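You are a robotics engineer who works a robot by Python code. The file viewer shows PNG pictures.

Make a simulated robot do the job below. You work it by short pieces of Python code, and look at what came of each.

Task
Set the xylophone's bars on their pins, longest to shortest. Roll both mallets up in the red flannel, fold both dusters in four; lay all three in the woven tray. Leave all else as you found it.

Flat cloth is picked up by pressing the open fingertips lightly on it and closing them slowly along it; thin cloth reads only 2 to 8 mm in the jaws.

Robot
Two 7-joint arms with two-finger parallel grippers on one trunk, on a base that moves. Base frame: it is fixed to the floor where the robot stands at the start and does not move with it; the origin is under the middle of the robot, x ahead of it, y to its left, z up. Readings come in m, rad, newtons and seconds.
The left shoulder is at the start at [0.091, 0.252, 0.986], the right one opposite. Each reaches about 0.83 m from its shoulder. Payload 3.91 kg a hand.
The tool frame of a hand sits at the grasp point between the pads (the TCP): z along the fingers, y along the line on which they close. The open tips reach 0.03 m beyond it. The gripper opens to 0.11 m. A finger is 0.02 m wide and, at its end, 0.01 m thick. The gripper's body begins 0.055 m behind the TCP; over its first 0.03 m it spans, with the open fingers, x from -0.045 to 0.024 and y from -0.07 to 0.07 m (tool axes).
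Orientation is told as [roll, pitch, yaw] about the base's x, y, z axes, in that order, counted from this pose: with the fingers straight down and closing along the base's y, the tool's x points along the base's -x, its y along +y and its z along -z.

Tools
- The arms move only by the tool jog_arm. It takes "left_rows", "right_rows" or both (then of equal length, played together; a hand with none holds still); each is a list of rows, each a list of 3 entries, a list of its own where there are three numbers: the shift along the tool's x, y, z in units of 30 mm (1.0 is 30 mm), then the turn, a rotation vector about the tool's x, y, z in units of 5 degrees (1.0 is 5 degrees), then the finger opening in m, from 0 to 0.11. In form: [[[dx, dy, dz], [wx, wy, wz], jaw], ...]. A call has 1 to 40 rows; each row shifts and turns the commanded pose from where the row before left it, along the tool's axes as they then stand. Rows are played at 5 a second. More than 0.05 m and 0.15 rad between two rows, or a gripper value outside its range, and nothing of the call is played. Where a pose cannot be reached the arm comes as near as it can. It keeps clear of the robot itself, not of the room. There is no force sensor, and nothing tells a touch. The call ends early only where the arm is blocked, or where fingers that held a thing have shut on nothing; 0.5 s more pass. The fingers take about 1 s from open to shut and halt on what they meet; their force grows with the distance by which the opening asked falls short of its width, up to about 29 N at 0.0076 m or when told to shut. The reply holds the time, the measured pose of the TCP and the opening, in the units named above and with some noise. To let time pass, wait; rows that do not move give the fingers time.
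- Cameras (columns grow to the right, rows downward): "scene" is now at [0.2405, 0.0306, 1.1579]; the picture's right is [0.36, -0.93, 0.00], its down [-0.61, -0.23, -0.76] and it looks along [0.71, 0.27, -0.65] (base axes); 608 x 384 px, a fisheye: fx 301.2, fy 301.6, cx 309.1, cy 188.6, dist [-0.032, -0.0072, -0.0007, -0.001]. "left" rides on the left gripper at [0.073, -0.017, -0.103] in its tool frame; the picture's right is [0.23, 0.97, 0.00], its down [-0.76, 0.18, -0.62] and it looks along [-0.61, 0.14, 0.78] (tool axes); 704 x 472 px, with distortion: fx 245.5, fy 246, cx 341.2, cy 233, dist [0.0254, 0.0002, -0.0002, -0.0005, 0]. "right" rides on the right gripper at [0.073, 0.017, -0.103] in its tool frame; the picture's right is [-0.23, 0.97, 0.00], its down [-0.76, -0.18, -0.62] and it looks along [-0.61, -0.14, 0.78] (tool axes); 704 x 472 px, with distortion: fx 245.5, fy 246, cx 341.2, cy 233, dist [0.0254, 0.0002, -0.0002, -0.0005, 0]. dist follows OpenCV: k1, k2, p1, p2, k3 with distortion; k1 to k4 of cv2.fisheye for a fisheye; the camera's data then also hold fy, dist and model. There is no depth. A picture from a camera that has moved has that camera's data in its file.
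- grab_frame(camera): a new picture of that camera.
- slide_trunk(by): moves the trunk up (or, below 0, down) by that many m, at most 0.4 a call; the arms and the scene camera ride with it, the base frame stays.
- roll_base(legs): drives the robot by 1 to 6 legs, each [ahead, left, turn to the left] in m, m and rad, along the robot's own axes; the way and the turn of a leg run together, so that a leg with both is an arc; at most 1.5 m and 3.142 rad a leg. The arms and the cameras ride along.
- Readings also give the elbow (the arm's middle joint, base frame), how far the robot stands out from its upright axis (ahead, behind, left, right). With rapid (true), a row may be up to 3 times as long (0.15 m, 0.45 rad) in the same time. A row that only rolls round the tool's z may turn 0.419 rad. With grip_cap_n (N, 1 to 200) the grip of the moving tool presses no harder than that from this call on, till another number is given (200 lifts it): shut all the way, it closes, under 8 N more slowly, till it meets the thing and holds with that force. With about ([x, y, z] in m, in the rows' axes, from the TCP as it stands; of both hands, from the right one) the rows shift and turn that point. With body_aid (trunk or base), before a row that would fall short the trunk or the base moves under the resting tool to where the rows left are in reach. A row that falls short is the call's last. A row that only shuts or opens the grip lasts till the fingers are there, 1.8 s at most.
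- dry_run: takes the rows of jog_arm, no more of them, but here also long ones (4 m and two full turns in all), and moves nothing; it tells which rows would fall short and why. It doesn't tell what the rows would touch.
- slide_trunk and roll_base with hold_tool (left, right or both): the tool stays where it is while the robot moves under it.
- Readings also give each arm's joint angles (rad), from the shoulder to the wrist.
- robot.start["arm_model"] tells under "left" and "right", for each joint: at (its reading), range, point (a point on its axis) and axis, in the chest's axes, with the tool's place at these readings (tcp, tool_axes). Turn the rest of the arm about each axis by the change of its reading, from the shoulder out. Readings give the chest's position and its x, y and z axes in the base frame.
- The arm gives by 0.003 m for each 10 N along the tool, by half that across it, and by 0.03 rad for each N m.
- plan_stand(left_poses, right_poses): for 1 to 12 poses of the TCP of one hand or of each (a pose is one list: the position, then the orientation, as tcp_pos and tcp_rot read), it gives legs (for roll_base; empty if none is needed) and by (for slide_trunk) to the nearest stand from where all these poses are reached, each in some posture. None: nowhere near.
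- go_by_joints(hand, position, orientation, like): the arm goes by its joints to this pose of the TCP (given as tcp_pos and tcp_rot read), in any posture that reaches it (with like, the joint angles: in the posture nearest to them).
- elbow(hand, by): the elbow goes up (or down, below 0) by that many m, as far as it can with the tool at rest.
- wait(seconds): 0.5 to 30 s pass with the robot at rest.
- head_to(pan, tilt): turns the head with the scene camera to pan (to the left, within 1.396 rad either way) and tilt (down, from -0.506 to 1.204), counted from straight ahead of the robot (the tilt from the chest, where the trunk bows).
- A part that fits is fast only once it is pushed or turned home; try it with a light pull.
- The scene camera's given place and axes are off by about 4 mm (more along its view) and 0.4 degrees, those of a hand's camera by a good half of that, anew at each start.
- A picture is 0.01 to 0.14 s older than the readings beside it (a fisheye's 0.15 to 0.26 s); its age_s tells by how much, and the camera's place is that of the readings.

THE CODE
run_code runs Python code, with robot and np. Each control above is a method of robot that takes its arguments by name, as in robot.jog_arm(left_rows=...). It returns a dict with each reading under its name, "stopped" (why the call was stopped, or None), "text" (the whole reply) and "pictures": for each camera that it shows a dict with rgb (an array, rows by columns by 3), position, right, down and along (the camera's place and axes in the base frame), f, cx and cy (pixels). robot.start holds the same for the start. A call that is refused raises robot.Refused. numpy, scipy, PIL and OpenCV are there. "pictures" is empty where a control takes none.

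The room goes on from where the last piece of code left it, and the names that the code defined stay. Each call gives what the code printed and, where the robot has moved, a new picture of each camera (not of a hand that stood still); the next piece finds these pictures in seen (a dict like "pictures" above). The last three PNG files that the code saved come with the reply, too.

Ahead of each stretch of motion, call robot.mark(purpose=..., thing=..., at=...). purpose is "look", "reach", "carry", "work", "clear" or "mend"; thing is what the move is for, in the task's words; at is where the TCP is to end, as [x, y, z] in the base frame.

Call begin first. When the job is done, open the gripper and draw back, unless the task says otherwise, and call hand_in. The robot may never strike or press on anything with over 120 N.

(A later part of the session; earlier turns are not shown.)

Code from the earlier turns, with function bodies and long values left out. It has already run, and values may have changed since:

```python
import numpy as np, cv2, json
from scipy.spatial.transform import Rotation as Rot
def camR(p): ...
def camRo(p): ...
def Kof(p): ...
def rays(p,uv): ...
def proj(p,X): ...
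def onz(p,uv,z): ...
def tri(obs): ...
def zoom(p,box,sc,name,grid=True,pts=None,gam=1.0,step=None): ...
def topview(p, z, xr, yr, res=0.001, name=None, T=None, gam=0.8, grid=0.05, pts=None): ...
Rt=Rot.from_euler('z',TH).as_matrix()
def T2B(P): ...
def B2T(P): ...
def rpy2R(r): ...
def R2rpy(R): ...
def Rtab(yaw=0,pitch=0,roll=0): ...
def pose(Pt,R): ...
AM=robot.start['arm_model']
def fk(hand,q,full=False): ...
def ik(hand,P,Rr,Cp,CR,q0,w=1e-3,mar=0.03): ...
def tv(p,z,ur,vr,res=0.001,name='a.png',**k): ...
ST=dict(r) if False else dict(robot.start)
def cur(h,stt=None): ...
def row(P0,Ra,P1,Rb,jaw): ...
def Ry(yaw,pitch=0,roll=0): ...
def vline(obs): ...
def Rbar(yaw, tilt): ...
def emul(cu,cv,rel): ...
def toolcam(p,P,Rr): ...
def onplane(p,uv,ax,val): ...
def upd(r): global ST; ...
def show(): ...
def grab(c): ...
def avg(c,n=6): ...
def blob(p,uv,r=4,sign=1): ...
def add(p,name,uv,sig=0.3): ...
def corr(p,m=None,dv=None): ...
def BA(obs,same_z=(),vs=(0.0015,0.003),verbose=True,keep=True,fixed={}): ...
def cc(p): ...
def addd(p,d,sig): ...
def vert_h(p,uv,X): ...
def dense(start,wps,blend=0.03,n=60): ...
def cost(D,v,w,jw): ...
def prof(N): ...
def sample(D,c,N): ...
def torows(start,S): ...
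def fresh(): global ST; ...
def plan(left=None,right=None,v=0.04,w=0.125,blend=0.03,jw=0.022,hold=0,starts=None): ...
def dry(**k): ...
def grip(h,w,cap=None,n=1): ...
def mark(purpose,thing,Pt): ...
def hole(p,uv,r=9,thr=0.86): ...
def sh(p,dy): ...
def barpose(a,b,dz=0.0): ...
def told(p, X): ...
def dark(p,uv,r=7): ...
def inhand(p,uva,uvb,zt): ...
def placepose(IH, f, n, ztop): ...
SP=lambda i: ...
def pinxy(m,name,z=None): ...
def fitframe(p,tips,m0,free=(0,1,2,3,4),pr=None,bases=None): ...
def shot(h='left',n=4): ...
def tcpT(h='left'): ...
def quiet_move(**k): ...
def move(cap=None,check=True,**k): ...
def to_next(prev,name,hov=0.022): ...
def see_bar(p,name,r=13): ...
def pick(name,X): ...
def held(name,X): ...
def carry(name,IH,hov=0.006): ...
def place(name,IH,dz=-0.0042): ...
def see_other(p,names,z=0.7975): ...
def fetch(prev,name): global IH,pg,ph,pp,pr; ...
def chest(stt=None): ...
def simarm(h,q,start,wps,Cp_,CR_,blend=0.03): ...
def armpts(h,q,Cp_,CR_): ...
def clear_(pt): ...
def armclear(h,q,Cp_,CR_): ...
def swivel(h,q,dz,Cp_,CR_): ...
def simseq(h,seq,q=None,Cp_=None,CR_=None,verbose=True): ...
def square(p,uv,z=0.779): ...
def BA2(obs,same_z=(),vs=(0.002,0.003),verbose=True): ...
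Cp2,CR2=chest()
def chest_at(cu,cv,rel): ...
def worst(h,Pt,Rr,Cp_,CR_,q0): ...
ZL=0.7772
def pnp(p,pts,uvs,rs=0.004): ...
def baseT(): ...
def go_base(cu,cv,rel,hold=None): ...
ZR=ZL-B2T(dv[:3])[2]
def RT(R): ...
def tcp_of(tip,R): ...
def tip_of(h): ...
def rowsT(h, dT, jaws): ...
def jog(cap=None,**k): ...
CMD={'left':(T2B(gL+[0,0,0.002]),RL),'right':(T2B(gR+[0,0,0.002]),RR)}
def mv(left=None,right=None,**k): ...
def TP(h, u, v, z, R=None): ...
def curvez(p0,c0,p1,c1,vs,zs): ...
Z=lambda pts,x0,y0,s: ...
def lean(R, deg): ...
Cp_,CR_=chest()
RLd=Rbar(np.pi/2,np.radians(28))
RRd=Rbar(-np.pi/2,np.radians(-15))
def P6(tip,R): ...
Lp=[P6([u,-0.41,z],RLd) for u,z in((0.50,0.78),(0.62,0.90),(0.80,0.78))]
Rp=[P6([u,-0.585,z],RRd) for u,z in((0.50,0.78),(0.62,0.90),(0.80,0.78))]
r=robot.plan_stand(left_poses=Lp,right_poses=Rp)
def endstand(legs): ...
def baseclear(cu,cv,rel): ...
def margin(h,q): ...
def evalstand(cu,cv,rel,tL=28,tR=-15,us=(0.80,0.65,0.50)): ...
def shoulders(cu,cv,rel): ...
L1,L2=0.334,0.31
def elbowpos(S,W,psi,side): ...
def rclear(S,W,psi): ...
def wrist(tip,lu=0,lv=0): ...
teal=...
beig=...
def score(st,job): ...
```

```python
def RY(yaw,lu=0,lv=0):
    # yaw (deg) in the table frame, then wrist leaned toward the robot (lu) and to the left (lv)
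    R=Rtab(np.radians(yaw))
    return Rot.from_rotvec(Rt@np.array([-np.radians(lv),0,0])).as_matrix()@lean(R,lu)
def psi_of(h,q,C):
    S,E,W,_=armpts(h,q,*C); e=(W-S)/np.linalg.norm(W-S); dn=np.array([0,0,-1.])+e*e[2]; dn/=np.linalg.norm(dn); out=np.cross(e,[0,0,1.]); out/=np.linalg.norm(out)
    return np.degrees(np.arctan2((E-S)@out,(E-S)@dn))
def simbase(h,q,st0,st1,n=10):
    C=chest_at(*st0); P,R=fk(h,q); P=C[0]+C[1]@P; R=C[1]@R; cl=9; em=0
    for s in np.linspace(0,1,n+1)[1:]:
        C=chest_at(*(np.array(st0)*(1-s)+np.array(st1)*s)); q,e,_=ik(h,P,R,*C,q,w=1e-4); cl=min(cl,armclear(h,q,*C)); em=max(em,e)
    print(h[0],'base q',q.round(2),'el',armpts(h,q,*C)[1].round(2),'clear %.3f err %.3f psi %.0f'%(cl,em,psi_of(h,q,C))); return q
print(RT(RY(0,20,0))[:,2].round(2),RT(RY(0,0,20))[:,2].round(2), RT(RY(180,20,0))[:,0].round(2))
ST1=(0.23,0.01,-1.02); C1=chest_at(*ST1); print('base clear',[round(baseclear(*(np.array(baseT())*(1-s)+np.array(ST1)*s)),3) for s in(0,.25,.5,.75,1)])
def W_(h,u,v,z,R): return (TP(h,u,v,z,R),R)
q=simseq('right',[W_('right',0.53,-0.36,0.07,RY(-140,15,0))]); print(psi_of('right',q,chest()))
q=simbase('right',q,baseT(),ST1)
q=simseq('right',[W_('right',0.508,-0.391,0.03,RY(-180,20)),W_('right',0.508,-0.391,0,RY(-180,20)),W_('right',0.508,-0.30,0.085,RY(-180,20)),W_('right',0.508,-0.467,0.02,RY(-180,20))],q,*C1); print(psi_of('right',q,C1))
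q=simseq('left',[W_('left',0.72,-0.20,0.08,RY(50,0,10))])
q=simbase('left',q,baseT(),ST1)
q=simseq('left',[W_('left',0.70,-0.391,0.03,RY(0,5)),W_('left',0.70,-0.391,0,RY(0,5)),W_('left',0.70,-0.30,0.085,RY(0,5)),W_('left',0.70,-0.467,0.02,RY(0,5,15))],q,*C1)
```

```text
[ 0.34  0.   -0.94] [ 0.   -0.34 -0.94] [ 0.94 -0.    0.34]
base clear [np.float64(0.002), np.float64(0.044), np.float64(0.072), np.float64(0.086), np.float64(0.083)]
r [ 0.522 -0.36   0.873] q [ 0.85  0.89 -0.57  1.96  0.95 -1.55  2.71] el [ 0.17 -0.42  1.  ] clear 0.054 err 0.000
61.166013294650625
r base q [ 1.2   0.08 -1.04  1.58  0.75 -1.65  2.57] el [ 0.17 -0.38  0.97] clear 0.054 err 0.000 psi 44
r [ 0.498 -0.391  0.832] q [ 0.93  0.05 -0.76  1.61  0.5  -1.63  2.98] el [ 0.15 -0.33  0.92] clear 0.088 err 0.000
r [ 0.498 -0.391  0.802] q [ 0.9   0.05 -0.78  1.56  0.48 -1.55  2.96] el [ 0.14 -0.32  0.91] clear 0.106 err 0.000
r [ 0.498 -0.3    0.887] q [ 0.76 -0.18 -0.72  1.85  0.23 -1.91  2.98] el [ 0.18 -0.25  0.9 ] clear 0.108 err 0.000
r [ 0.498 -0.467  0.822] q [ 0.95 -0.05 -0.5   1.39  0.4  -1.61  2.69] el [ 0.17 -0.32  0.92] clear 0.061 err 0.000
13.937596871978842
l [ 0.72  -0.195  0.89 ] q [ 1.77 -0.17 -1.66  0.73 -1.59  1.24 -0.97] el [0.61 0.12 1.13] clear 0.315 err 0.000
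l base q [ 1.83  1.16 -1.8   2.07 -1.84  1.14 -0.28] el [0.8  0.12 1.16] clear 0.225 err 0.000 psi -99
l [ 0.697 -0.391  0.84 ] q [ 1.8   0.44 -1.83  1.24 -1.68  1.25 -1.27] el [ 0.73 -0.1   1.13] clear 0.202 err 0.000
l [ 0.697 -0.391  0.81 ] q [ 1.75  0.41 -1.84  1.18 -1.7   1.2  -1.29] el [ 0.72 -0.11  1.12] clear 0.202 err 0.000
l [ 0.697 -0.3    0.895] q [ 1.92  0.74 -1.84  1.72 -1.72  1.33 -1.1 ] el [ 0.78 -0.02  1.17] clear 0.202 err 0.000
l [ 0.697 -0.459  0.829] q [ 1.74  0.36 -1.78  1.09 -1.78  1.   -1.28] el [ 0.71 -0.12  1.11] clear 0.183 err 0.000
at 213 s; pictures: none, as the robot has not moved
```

```python
RRt=RY(0,12); RLt=RY(0,5)
q=simseq('right',[-0.04,W_('right',0.56,-0.35,0.07,RY(-25,12,0))]); print(psi_of('right',q,chest()))
q=simbase('right',q,baseT(),ST1)
q=simseq('right',[W_('right',0.508,-0.391,0.03,RRt),W_('right',0.508,-0.391,0,RRt),W_('right',0.508,-0.30,0.085,RRt),W_('right',0.508,-0.467,0.02,RRt)],q,*C1); print(psi_of('right',q,C1))
q=simseq('right',[W_('right',0.56,-0.35,0.07,RY(-25,12,0))]); print(psi_of('right',q,chest()))
q=simbase('right',q,baseT(),ST1)
q=simseq('right',[W_('right',0.508,-0.391,0.03,RRt),W_('right',0.508,-0.391,0,RRt),W_('right',0.508,-0.30,0.085,RRt),W_('right',0.508,-0.467,0.02,RRt)],q,*C1); print(psi_of('right',q,C1))
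Sl,Sr=shoulders(*ST1); print(Sl,Sr,[round(rclear(Sr,wrist([0.508,-0.467,0.80],12),np.radians(p)),3) for p in(20,40,60,80)])
# does the planner accept this stand?
for st in(ST1,(0.33,-0.11,-0.9)):
    print(st,baseclear(*st))
```

```text
r elbow q [ 1.22  0.1  -0.3   0.98  0.52 -1.83  1.42] el [ 0.39 -0.27  0.99] clear 0.219 err 0.000
r [ 0.554 -0.35   0.873] q [ 0.84  0.6  -0.38  1.85  0.75 -1.8   0.54] el [ 0.23 -0.36  0.95] clear 0.108 err 0.000
41.55403276148808
r base q [ 1.15 -0.11 -0.92  1.42  0.58 -1.75  0.45] el [ 0.22 -0.34  0.97] clear 0.106 err 0.000 psi 32
r [ 0.502 -0.391  0.833] q [ 1.13  0.09 -0.98  1.51  0.69 -1.64  0.  ] el [ 0.16 -0.37  0.96] clear 0.090 err 0.000
r [ 0.502 -0.391  0.803] q [ 1.1   0.09 -1.    1.45  0.66 -1.57 -0.02] el [ 0.16 -0.37  0.95] clear 0.090 err 0.000
r [ 0.502 -0.3    0.888] q [ 1.11  0.   -1.03  1.75  0.65 -1.86  0.23] el [ 0.18 -0.35  0.95] clear 0.093 err 0.000
r [ 0.502 -0.467  0.823] q [ 1.21  0.11 -0.93  1.28  0.74 -1.55 -0.18] el [ 0.16 -0.39  0.98] clear 0.043 err 0.000
42.30869659861395
r [ 0.554 -0.35   0.873] q [ 1.17  0.91 -0.95  1.85  1.06 -1.46  0.8 ] el [ 0.22 -0.43  1.04] clear 0.035 err 0.000
71.23646847784501
r base q [ 1.39  0.02 -1.25  1.42  0.92 -1.55  0.66] el [ 0.21 -0.4   1.02] clear 0.034 err 0.000 psi 57
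r [ 0.502 -0.391  0.833] q [ 1.38  0.2  -1.33  1.51  0.97 -1.43  0.2 ] el [ 0.16 -0.43  1.01] clear 0.044 err 0.000
r [ 0.502 -0.391  0.803] q [ 1.34  0.19 -1.35  1.45  0.94 -1.37  0.17] el [ 0.16 -0.42  1.  ] clear 0.044 err 0.000
r [ 0.502 -0.3    0.888] q [ 1.39  0.12 -1.33  1.75  0.95 -1.62  0.46] el [ 0.18 -0.42  1.02] clear 0.050 err 0.000
r [ 0.502 -0.467  0.823] q [ 1.41  0.21 -1.28  1.28  1.03 -1.36 -0.03] el [ 0.16 -0.43  1.03] clear 0.022 err 0.000
64.87588058505874
[0.4704 0.1001 1.187 ] [ 0.0409 -0.1636  1.187 ] [np.float64(0.064), np.float64(0.043), np.float64(0.027), np.float64(0.011)]
(0.23, 0.01, -1.02) 0.08328003449976237
(0.33, -0.11, -0.9) 0.07416685025632463
at 213 s; pictures: none, as the robot has not moved
```

```python
mark('reach','duster',TP('right',0.56,-0.35,0.07,RY(-25,12)))
r=upd(robot.elbow(hand='right',by=-0.04)); CMD['right']=None
print(psi_of('right',np.array(ST['right_joint angles']),chest()))
mv(left=[(TP('left',0.705,-0.125,0.07,RY(80,0,12)),RY(80,0,12),0.03),(TP('left',0.715,-0.20,0.08,RY(50,0,10)),RY(50,0,10),0.024)],
   right=[(TP('right',0.675,-0.295,0.065,RY(-80,3,-10)),RY(-80,3,-10),0.03),(TP('right',0.56,-0.35,0.07,RY(-25,12)),RY(-25,12),0.024)],v=0.035,w=0.13)
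show(); q=np.array(ST['right_joint angles']); print(psi_of('right',q,chest()),armclear('right',q,*chest()))
```

```text
25.007564184436788
left T [ 0.7153 -0.1944  0.8893] rpy [-6.3  7.8 49.8] w 0.0253 q [1.77, -0.157, -1.66, 0.761, -1.597, 1.237, -0.942] el [0.6154 0.1256 1.129 ]
right T [ 0.5547 -0.3509  0.8738] rpy [  4.7 -10.7 -25. ] w 0.0253 q [0.89, 0.682, -0.487, 1.841, 0.831, -1.735, 0.607] el [ 0.2228 -0.3831  0.969 ]
base [0.2086 0.1099] -0.399 chest [0.1983, 0.1667, 1.1946] t 216.7
48.49457757824508 0.08750700853753979
at 217 s; pictures: scene, right, left
```

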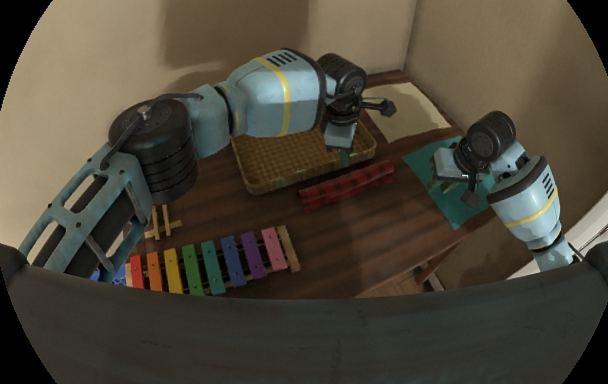

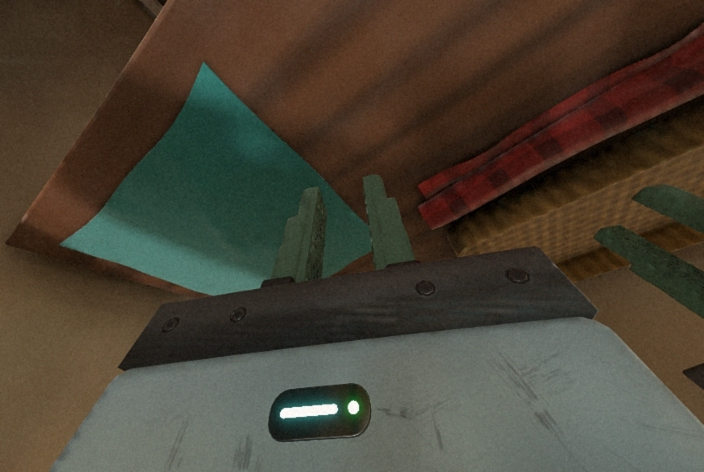

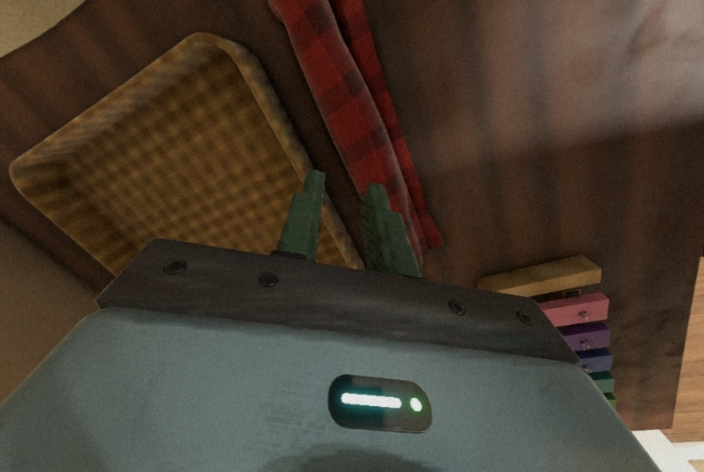

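```python
PRa=shot('right',4); PLa=shot('left',4)
r=go_base(*ST1,hold='both'); CMD['left']=CMD['right']=None
show(); q=np.array(ST['right_joint angles']); print(psi_of('right',q,chest()),armclear('right',q,*chest()))
s=avg('scene',5)
_=tv(corr(PRa),ZR+0.002,(0.44,0.80),(-0.68,-0.28),0.0005,'a.png',gam=0.8)
_=tv(s,0.777,(0.42,1.12),(-0.70,0.06),0.0008,'b.png',gam=0.8)
zoom(PRa,(400,130,540,250),7,'c.png',gam=0.6)
```

```text
{'legs': [[0.08262786695923026, -0.062820203728736, -0.621]], 'hold_tool': 'both'} ['stands out: [0.53, 0.28, 0.62, 0.31]']
left T [ 0.7174 -0.1952  0.8892] rpy [-6.4  8.  50. ] w 0.0253 q [1.824, 1.168, -1.791, 2.084, -1.852, 1.143, -0.265] el [0.8061 0.1225 1.162 ]
right T [ 0.5557 -0.3524  0.8739] rpy [  4.8 -10.7 -25.2] w 0.0253 q [1.199, -0.079, -0.981, 1.417, 0.653, -1.719, 0.494] el [ 0.2197 -0.3528  0.9761]
base [0.2352 0.0118] -1.017 chest [0.2422, 0.0592, 1.1943] t 222.2
36.8485104386244 0.11755511527102247
at 222 s; pictures: scene, a.png, b.png, c.png
```

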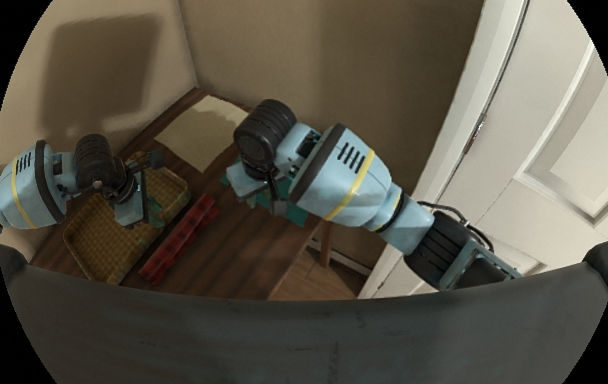

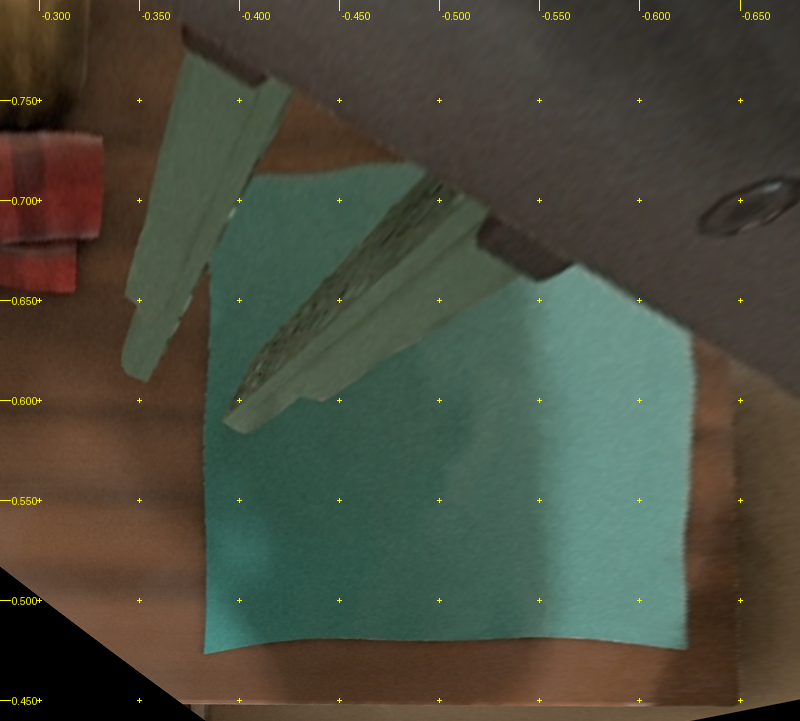

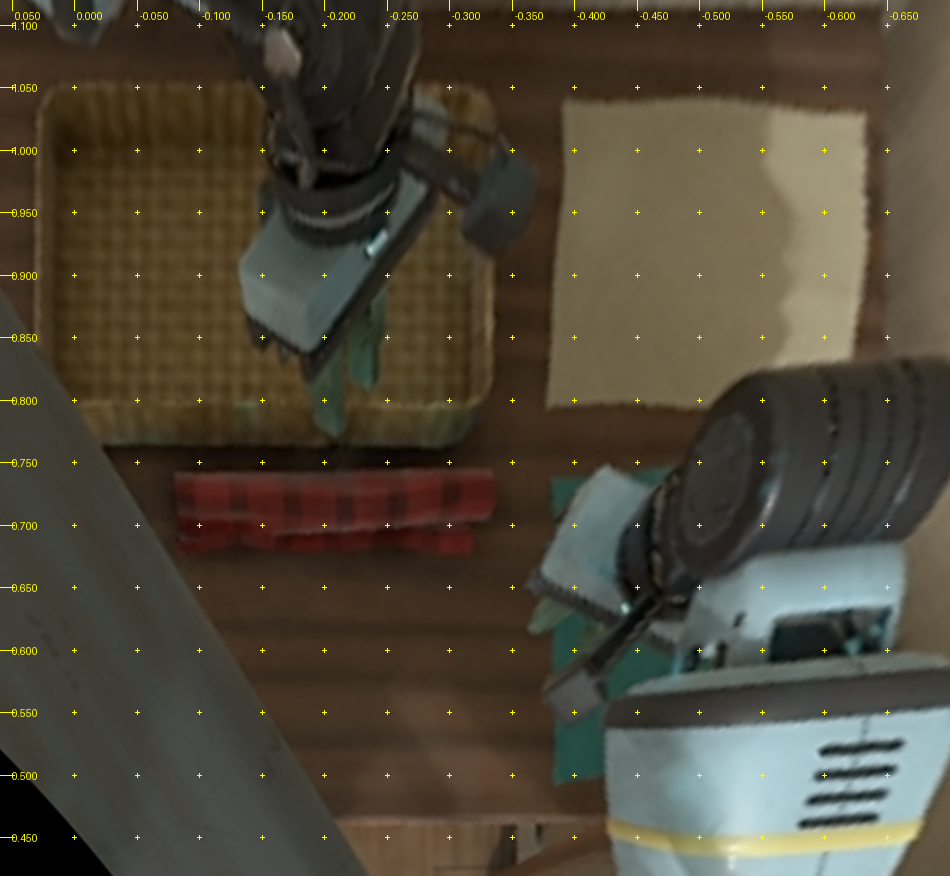

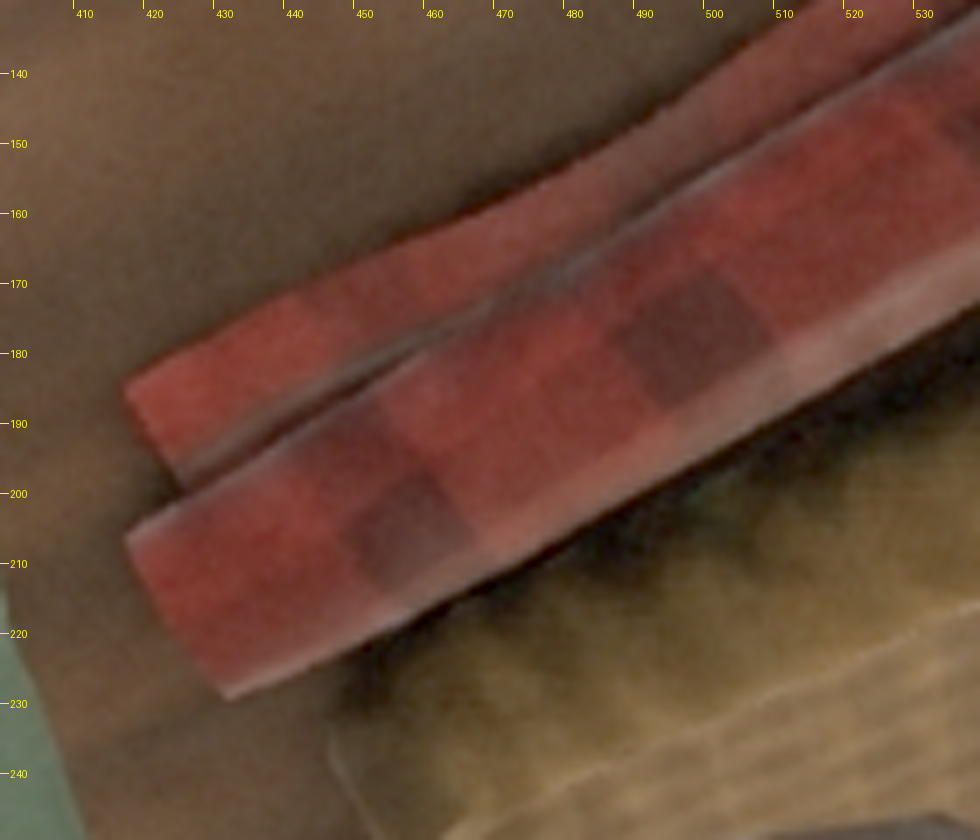

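```python
RRt=RY(0,12); RLt=RY(0,5)
mark('reach','duster',TP('right',0.497,-0.395,0.03,RRt))
mv(left=[(TP('left',0.705,-0.33,0.065,RY(12,4,3)),RY(12,4,3),0.022),(TP('left',0.697,-0.391,0.03,RLt),RLt,0.022)],right=[(TP('right',0.497,-0.395,0.03,RRt),RRt,0.022)],v=0.035,w=0.13)
def elb(): 
    q=np.array(ST['right_joint angles']); print('psi %.0f clear %.3f'%(psi_of('right',q,chest()),armclear('right',q,*chest())))
show(); elb()
pl=shot('left',4); pr=shot('right',4)
_=tv(corr(pl),ZL,(0.60,0.78),(-0.50,-0.30),0.00022,'a.png',gam=0.7)
_=tv(corr(pr),ZR+0.002,(0.43,0.61),(-0.50,-0.30),0.00022,'b.png',gam=0.7)
```

```text
left T [ 0.6941 -0.3913  0.84  ] rpy [-0.1 -5.   0.1] w 0.0224 q [1.789, 0.428, -1.817, 1.243, -1.695, 1.26, -1.253] el [ 0.7307 -0.1045  1.1319]
right T [ 0.4908 -0.3948  0.8339] rpy [ -0. -12.   0.] w 0.0224 q [1.159, 0.164, -1.037, 1.557, 0.754, -1.616, 0.042] el [ 0.1479 -0.3881  0.9629]
base [0.2352 0.0118] -1.017 chest [0.2421, 0.0595, 1.1944] t 224.5
psi 45 clear 0.080
at 225 s; pictures: scene, right, left, a.png, b.png
```

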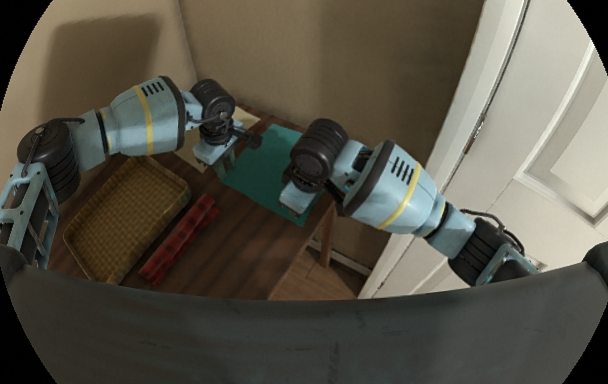

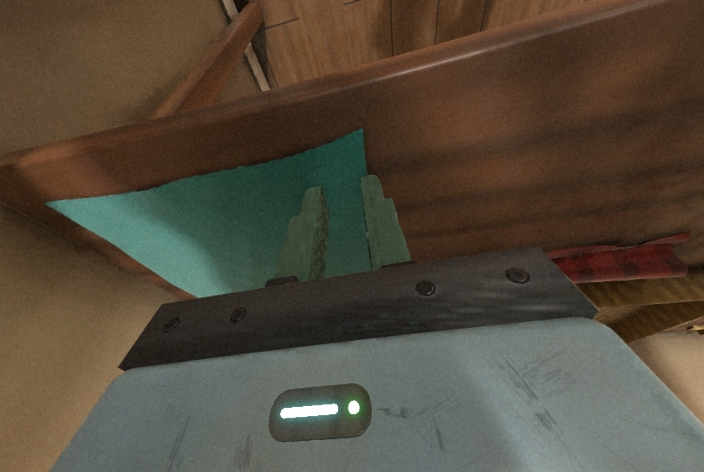

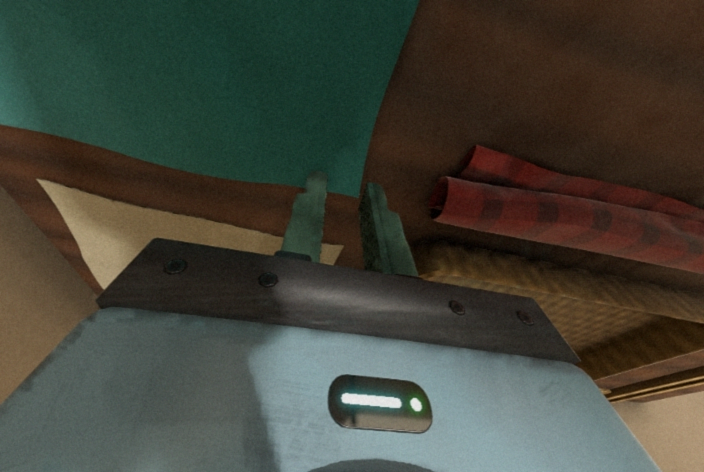

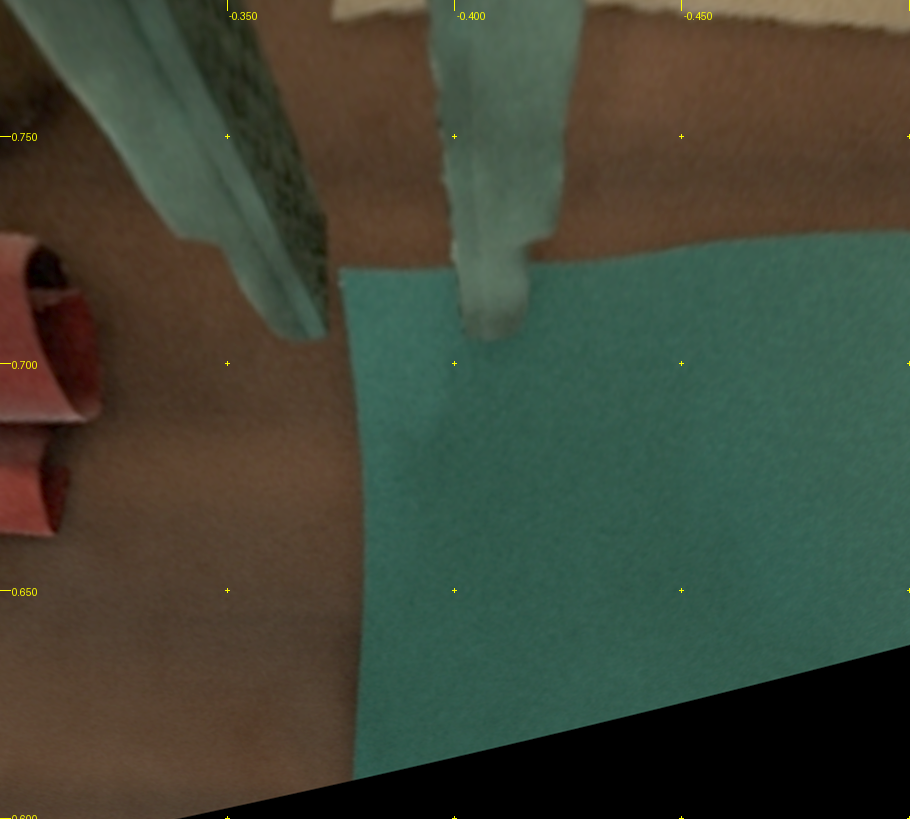

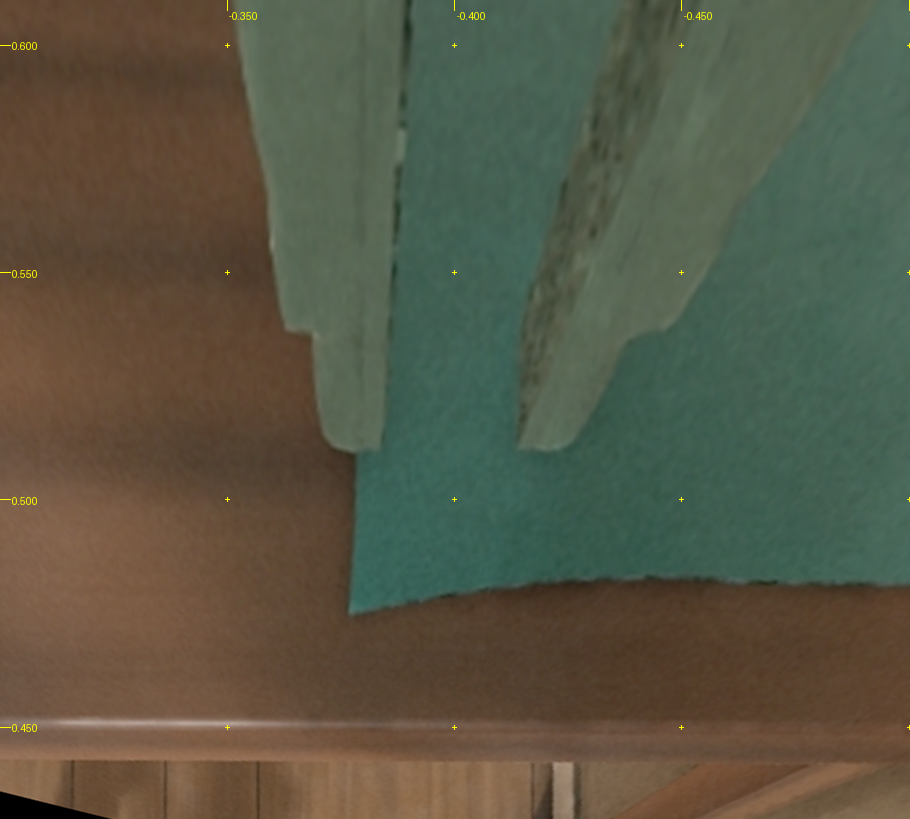

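```python
zoom(pl,(410,130,530,240),8,'c.png',gam=0.5)
def touch(tg,v=0.015,press=0.0015,jaw=None):
    # tg: {hand:(u,v,z,R)}; go down, then even out the press from the measured lag
    mv(**{h:[(TP(h,*t),t[3],jaw)] for h,t in tg.items()},v=v)
    lag={h:cur(h)[0][2]-CMD[h][0][2] for h in tg}; print('lag',{h:round(x*1000,1) for h,x in lag.items()}); return lag
mark('reach','duster',TP('right',0.497,-0.391,0,RRt))
lag=touch({'left':(0.700,-0.3915,-0.0028,RLt),'right':(0.497,-0.391,-0.0005,RRt)})
show()
pl=shot('left',3); pr=shot('right',3)
zoom(pl,(270,100,450,260),4,'a.png',gam=0.65); zoom(pr,(250,100,430,260),4,'b.png',gam=0.65)
```

```text
lag {'left': np.float64(1.4), 'right': np.float64(3.0)}
left T [ 0.6968 -0.3916  0.8086] rpy [-0.2 -5.1  0.2] w 0.0224 q [1.733, 0.401, -1.826, 1.171, -1.717, 1.21, -1.278] el [ 0.7233 -0.1086  1.114 ]
right T [ 0.4912 -0.3912  0.8057] rpy [  0.  -12.1   0.1] w 0.0224 q [1.124, 0.157, -1.058, 1.51, 0.721, -1.553, 0.023] el [ 0.1454 -0.3789  0.955 ]
base [0.2352 0.0118] -1.017 chest [0.2415, 0.0596, 1.1946] t 225.8
at 226 s; pictures: scene, right, left, c.png, a.png, b.png
```

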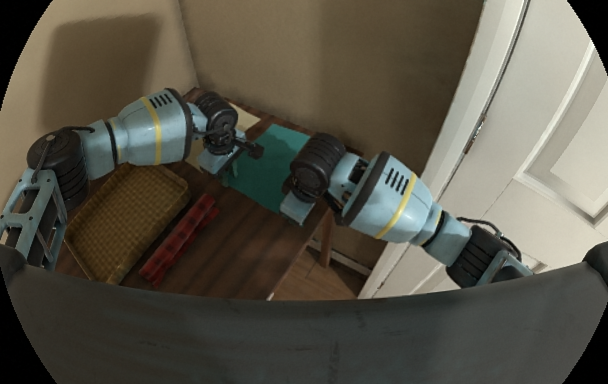

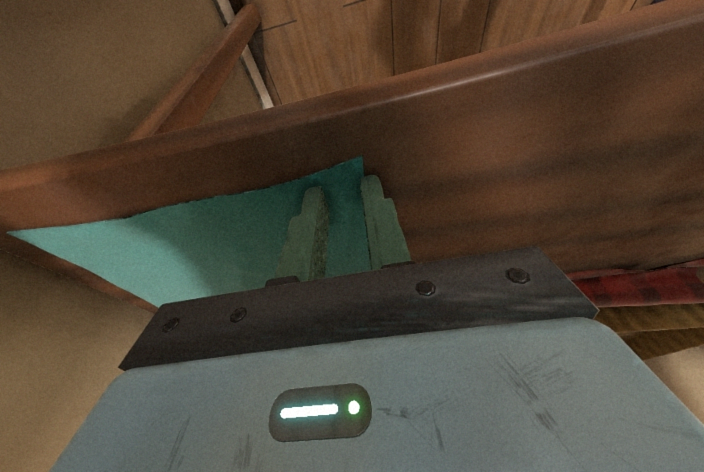

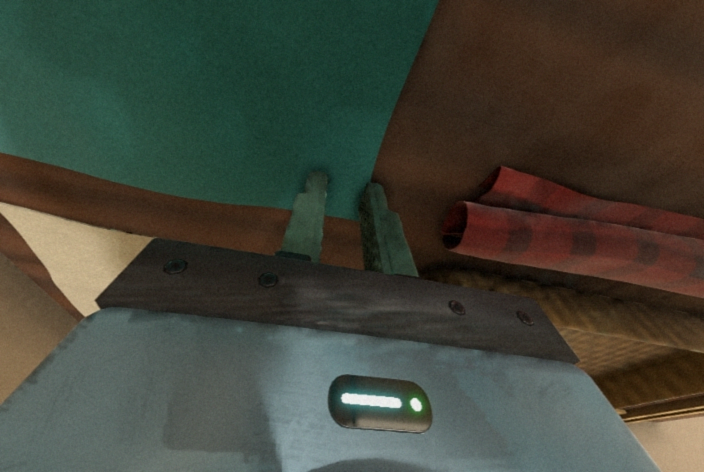

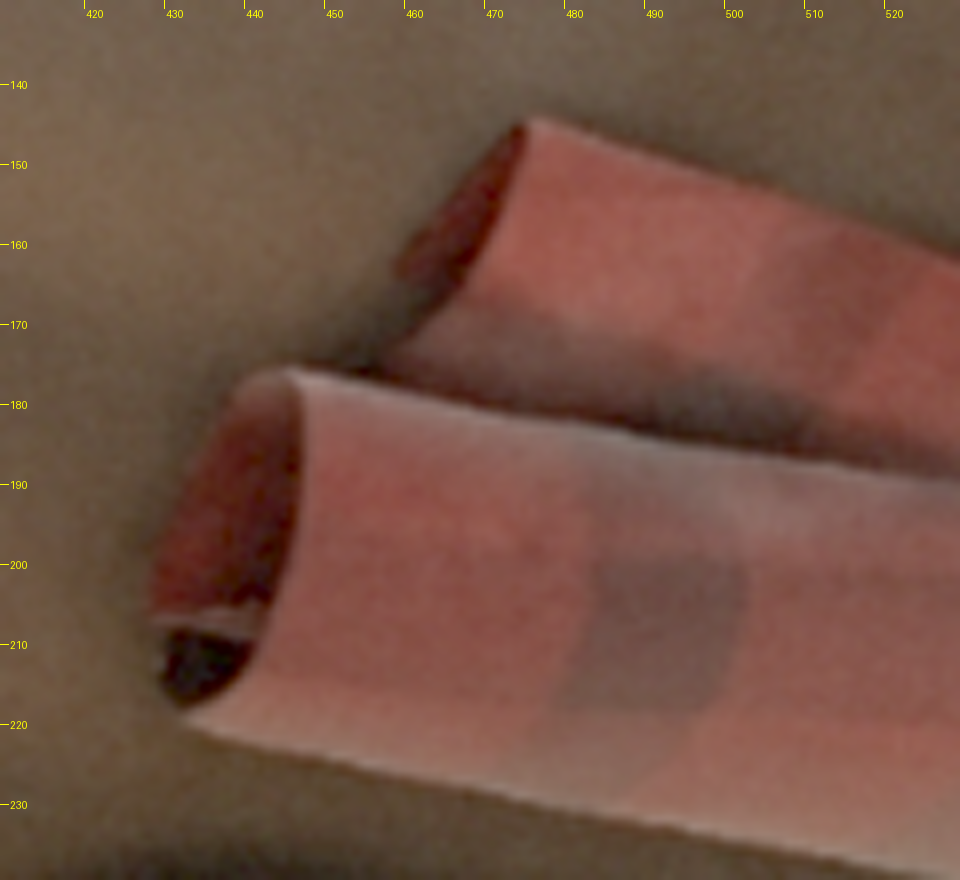

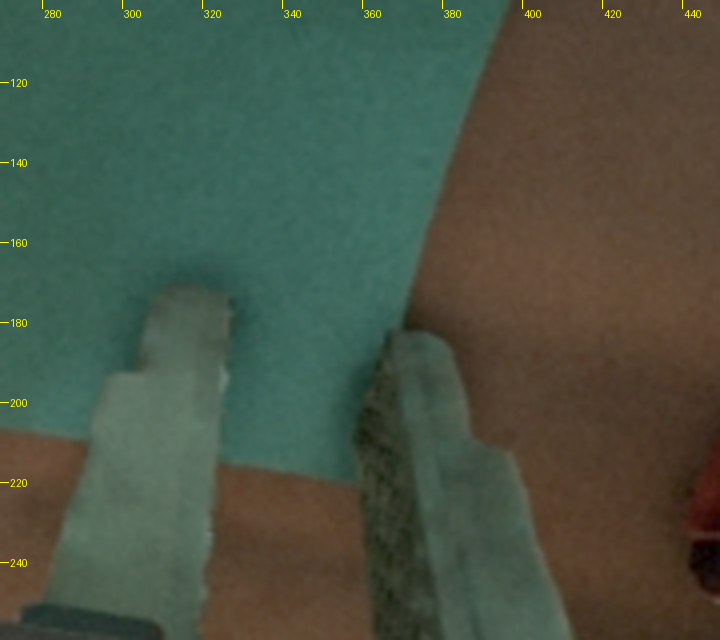

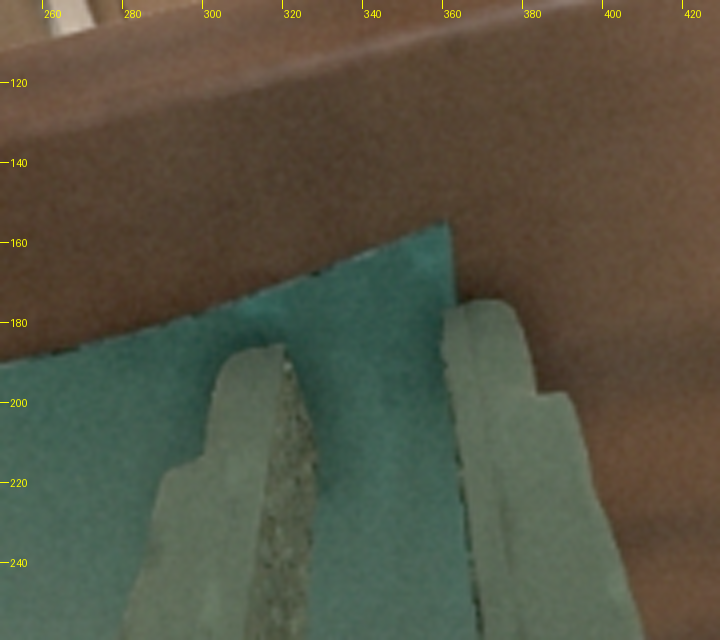

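```python
mark('work','duster',TP('right',0.499,-0.312,0.085,RRt))
js=[0.018,0.014,0.010,0.006,0.0,0.0]
r=jog(left=rowsT('left',[0,0,0],js),right=rowsT('right',[0,0,0.001],js),cap=20); CMD['right']=(CMD['right'][0]+[0,0,0.001],CMD['right'][1])
print(ST['left_gripper_width'],ST['right_gripper_width'])
arc=[(-0.375,0.02),(-0.335,0.055),(-0.312,0.085)]
mv(left=[(TP('left',0.699,v,z,RLt),RLt,0) for v,z in arc],right=[(TP('right',0.499,v,z+0.003,RRt),RRt,0) for v,z in arc],v=0.02,blend=0.015)
show(); elb()
pl=shot('left',3); pr=shot('right',3); s=avg('scene',4)
_=tv(corr(pl),ZL,(0.56,0.80),(-0.60,-0.28),0.0004,'a.png',gam=0.7)
_=tv(corr(pr),ZR+0.002,(0.43,0.70),(-0.60,-0.28),0.0004,'b.png',gam=0.7)
zoom(s,(180,100,340,250),6,'c.png',gam=0.75)
```

```text
0.0016 0.0
left T [ 0.6957 -0.3115  0.8955] rpy [-0.3 -4.9 -0.1] w 0.0016 q [1.894, 0.703, -1.808, 1.684, -1.723, 1.34, -1.108] el [ 0.78   -0.0297  1.1669]
right T [ 0.4921 -0.3121  0.8915] rpy [ -0.2 -12.3  -0.2] w 0.0 q [1.148, 0.073, -1.056, 1.789, 0.724, -1.827, 0.264] el [ 0.1722 -0.3706  0.9589]
base [0.2352 0.0118] -1.017 chest [0.242, 0.0596, 1.1945] t 234.7
psi 41 clear 0.100
at 235 s; pictures: scene, right, left, a.png, b.png, c.png
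```

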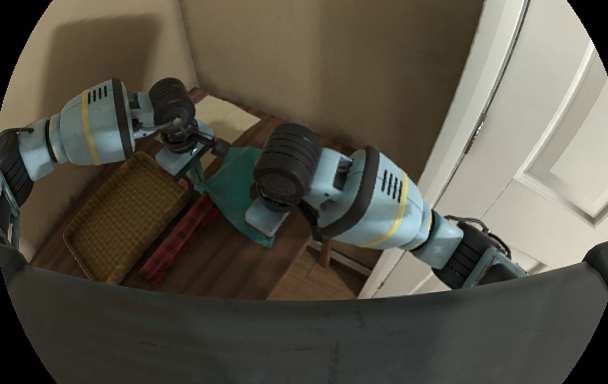

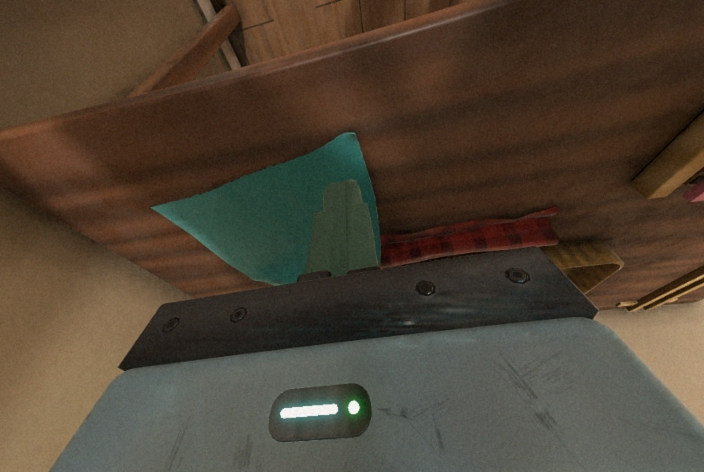

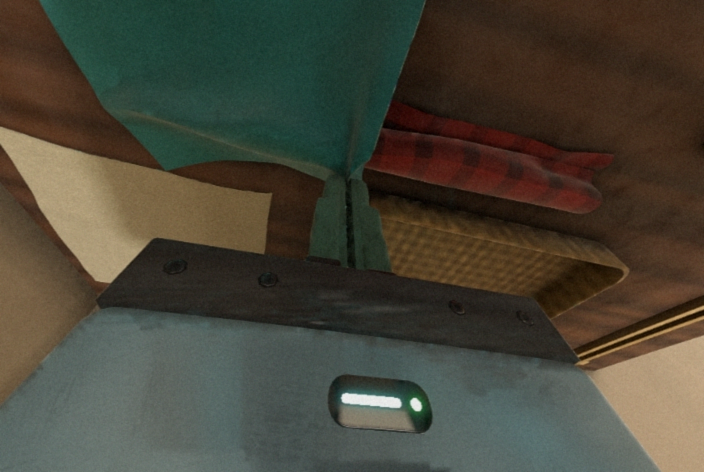

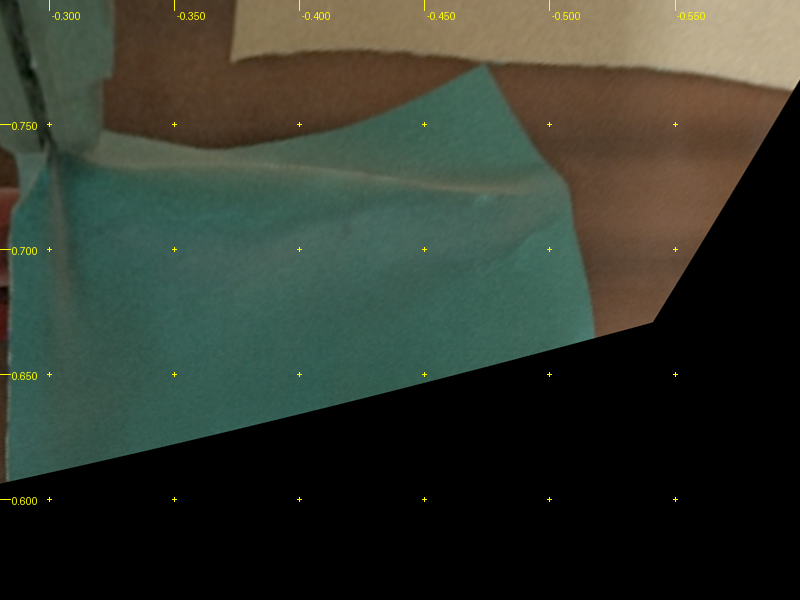

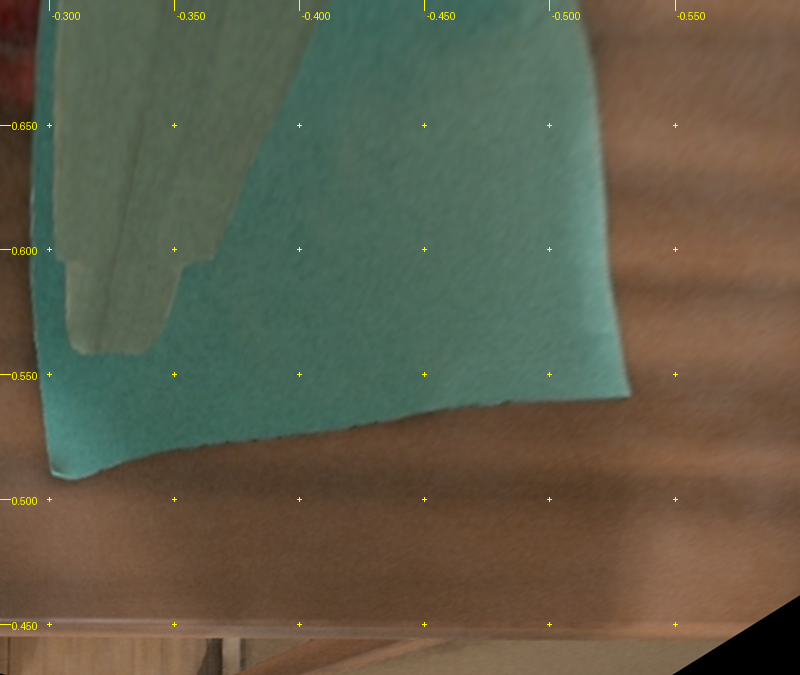

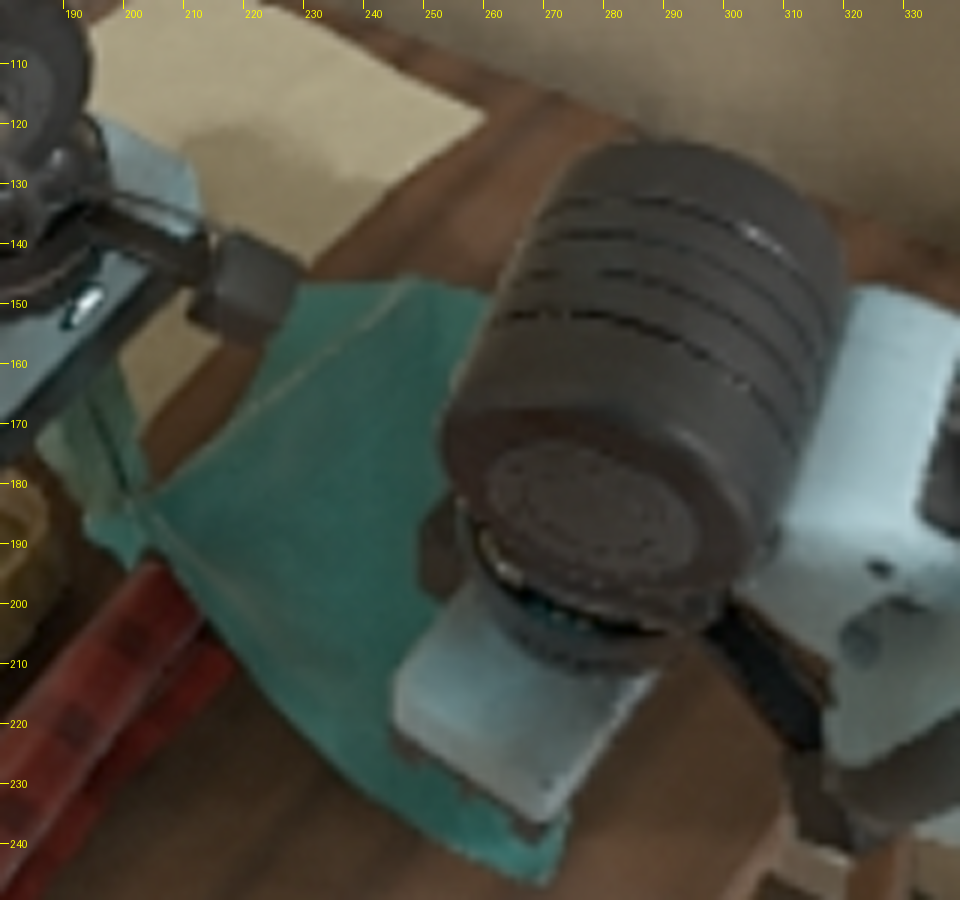

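```python
RRt=RY(0,14)
mark('mend','duster',TP('right',0.538,-0.317,0,RRt))
mv(right=[(TP('right',0.536,-0.317,0.03,RRt),RRt,0.028)],v=0.025,jw=0.012)
pr=shot('right',3)
_=tv(corr(pr),ZR+0.002,(0.47,0.63),(-0.42,-0.25),0.0002,'a.png',gam=0.7)
show()
```

```text
left T [ 0.6958 -0.312   0.8952] rpy [-0.3 -4.9 -0.1] w 0.0016 q [1.892, 0.702, -1.808, 1.681, -1.723, 1.34, -1.11] el [ 0.7797 -0.0306  1.166 ]
right T [ 0.5287 -0.317   0.8326] rpy [ -0.2 -13.9  -0.1] w 0.0291 q [1.115, 0.019, -1.108, 1.569, 0.648, -1.625, 0.178] el [ 0.1841 -0.3532  0.951 ]
base [0.2352 0.0118] -1.017 chest [0.2421, 0.0594, 1.1945] t 236.3
at 236 s; pictures: scene, right, a.png
```

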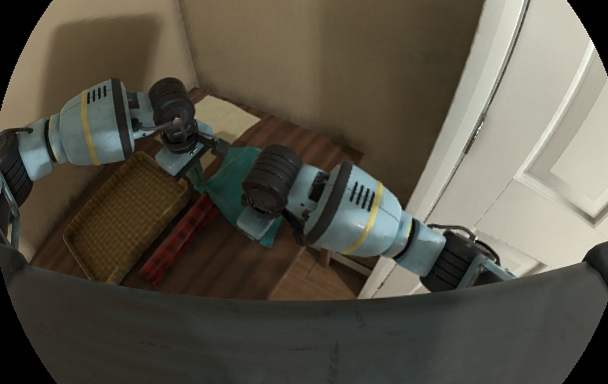

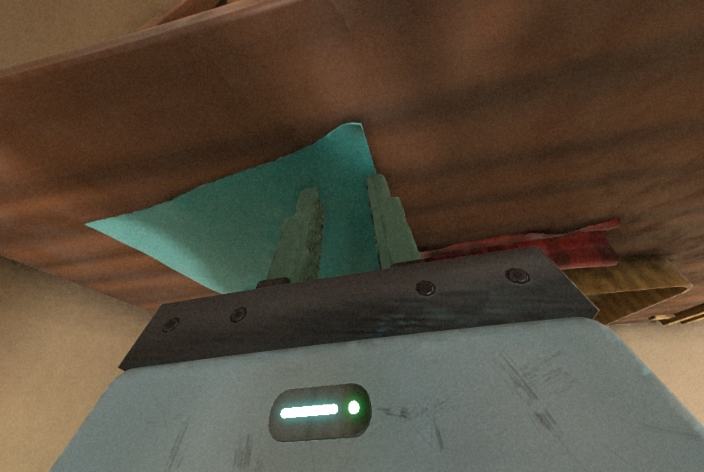

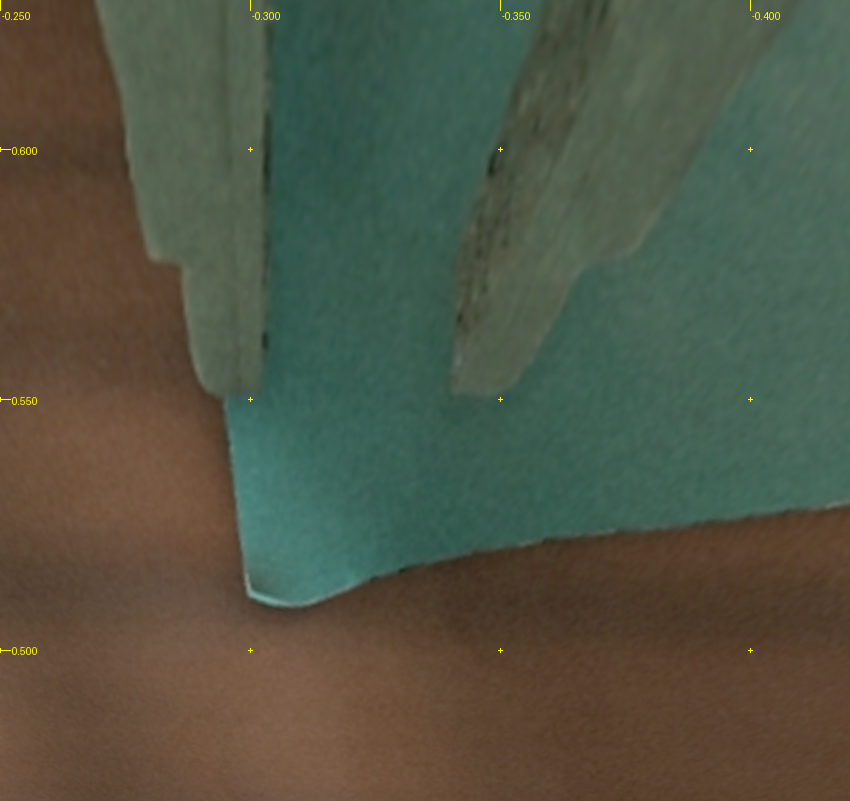

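```python
lag=touch({'right':(0.537,-0.3175,0.0003,RRt)})
js=[0.024,0.020,0.016,0.012,0.008,0.004,0.0,0.0]
r=jog(right=rowsT('right',[0,0,0],js),cap=20)
show()
pr=shot('right',3)
zoom(pr,(250,100,430,260),4,'b.png',gam=0.65)
```

```text
lag {'right': np.float64(3.0)}
left T [ 0.6956 -0.3116  0.8953] rpy [-0.3 -4.9 -0.1] w 0.0016 q [1.892, 0.702, -1.808, 1.681, -1.723, 1.34, -1.11] el [ 0.7797 -0.0306  1.166 ]
right T [ 0.5303 -0.3176  0.8063] rpy [  0.1 -14.1  -0. ] w 0.0026 q [1.1, 0.024, -1.138, 1.513, 0.639, -1.548, 0.162] el [ 0.1806 -0.3499  0.9459]
base [0.2352 0.0118] -1.017 chest [0.2417, 0.0597, 1.1945] t 241.0
at 241 s; pictures: scene, right, b.png
```

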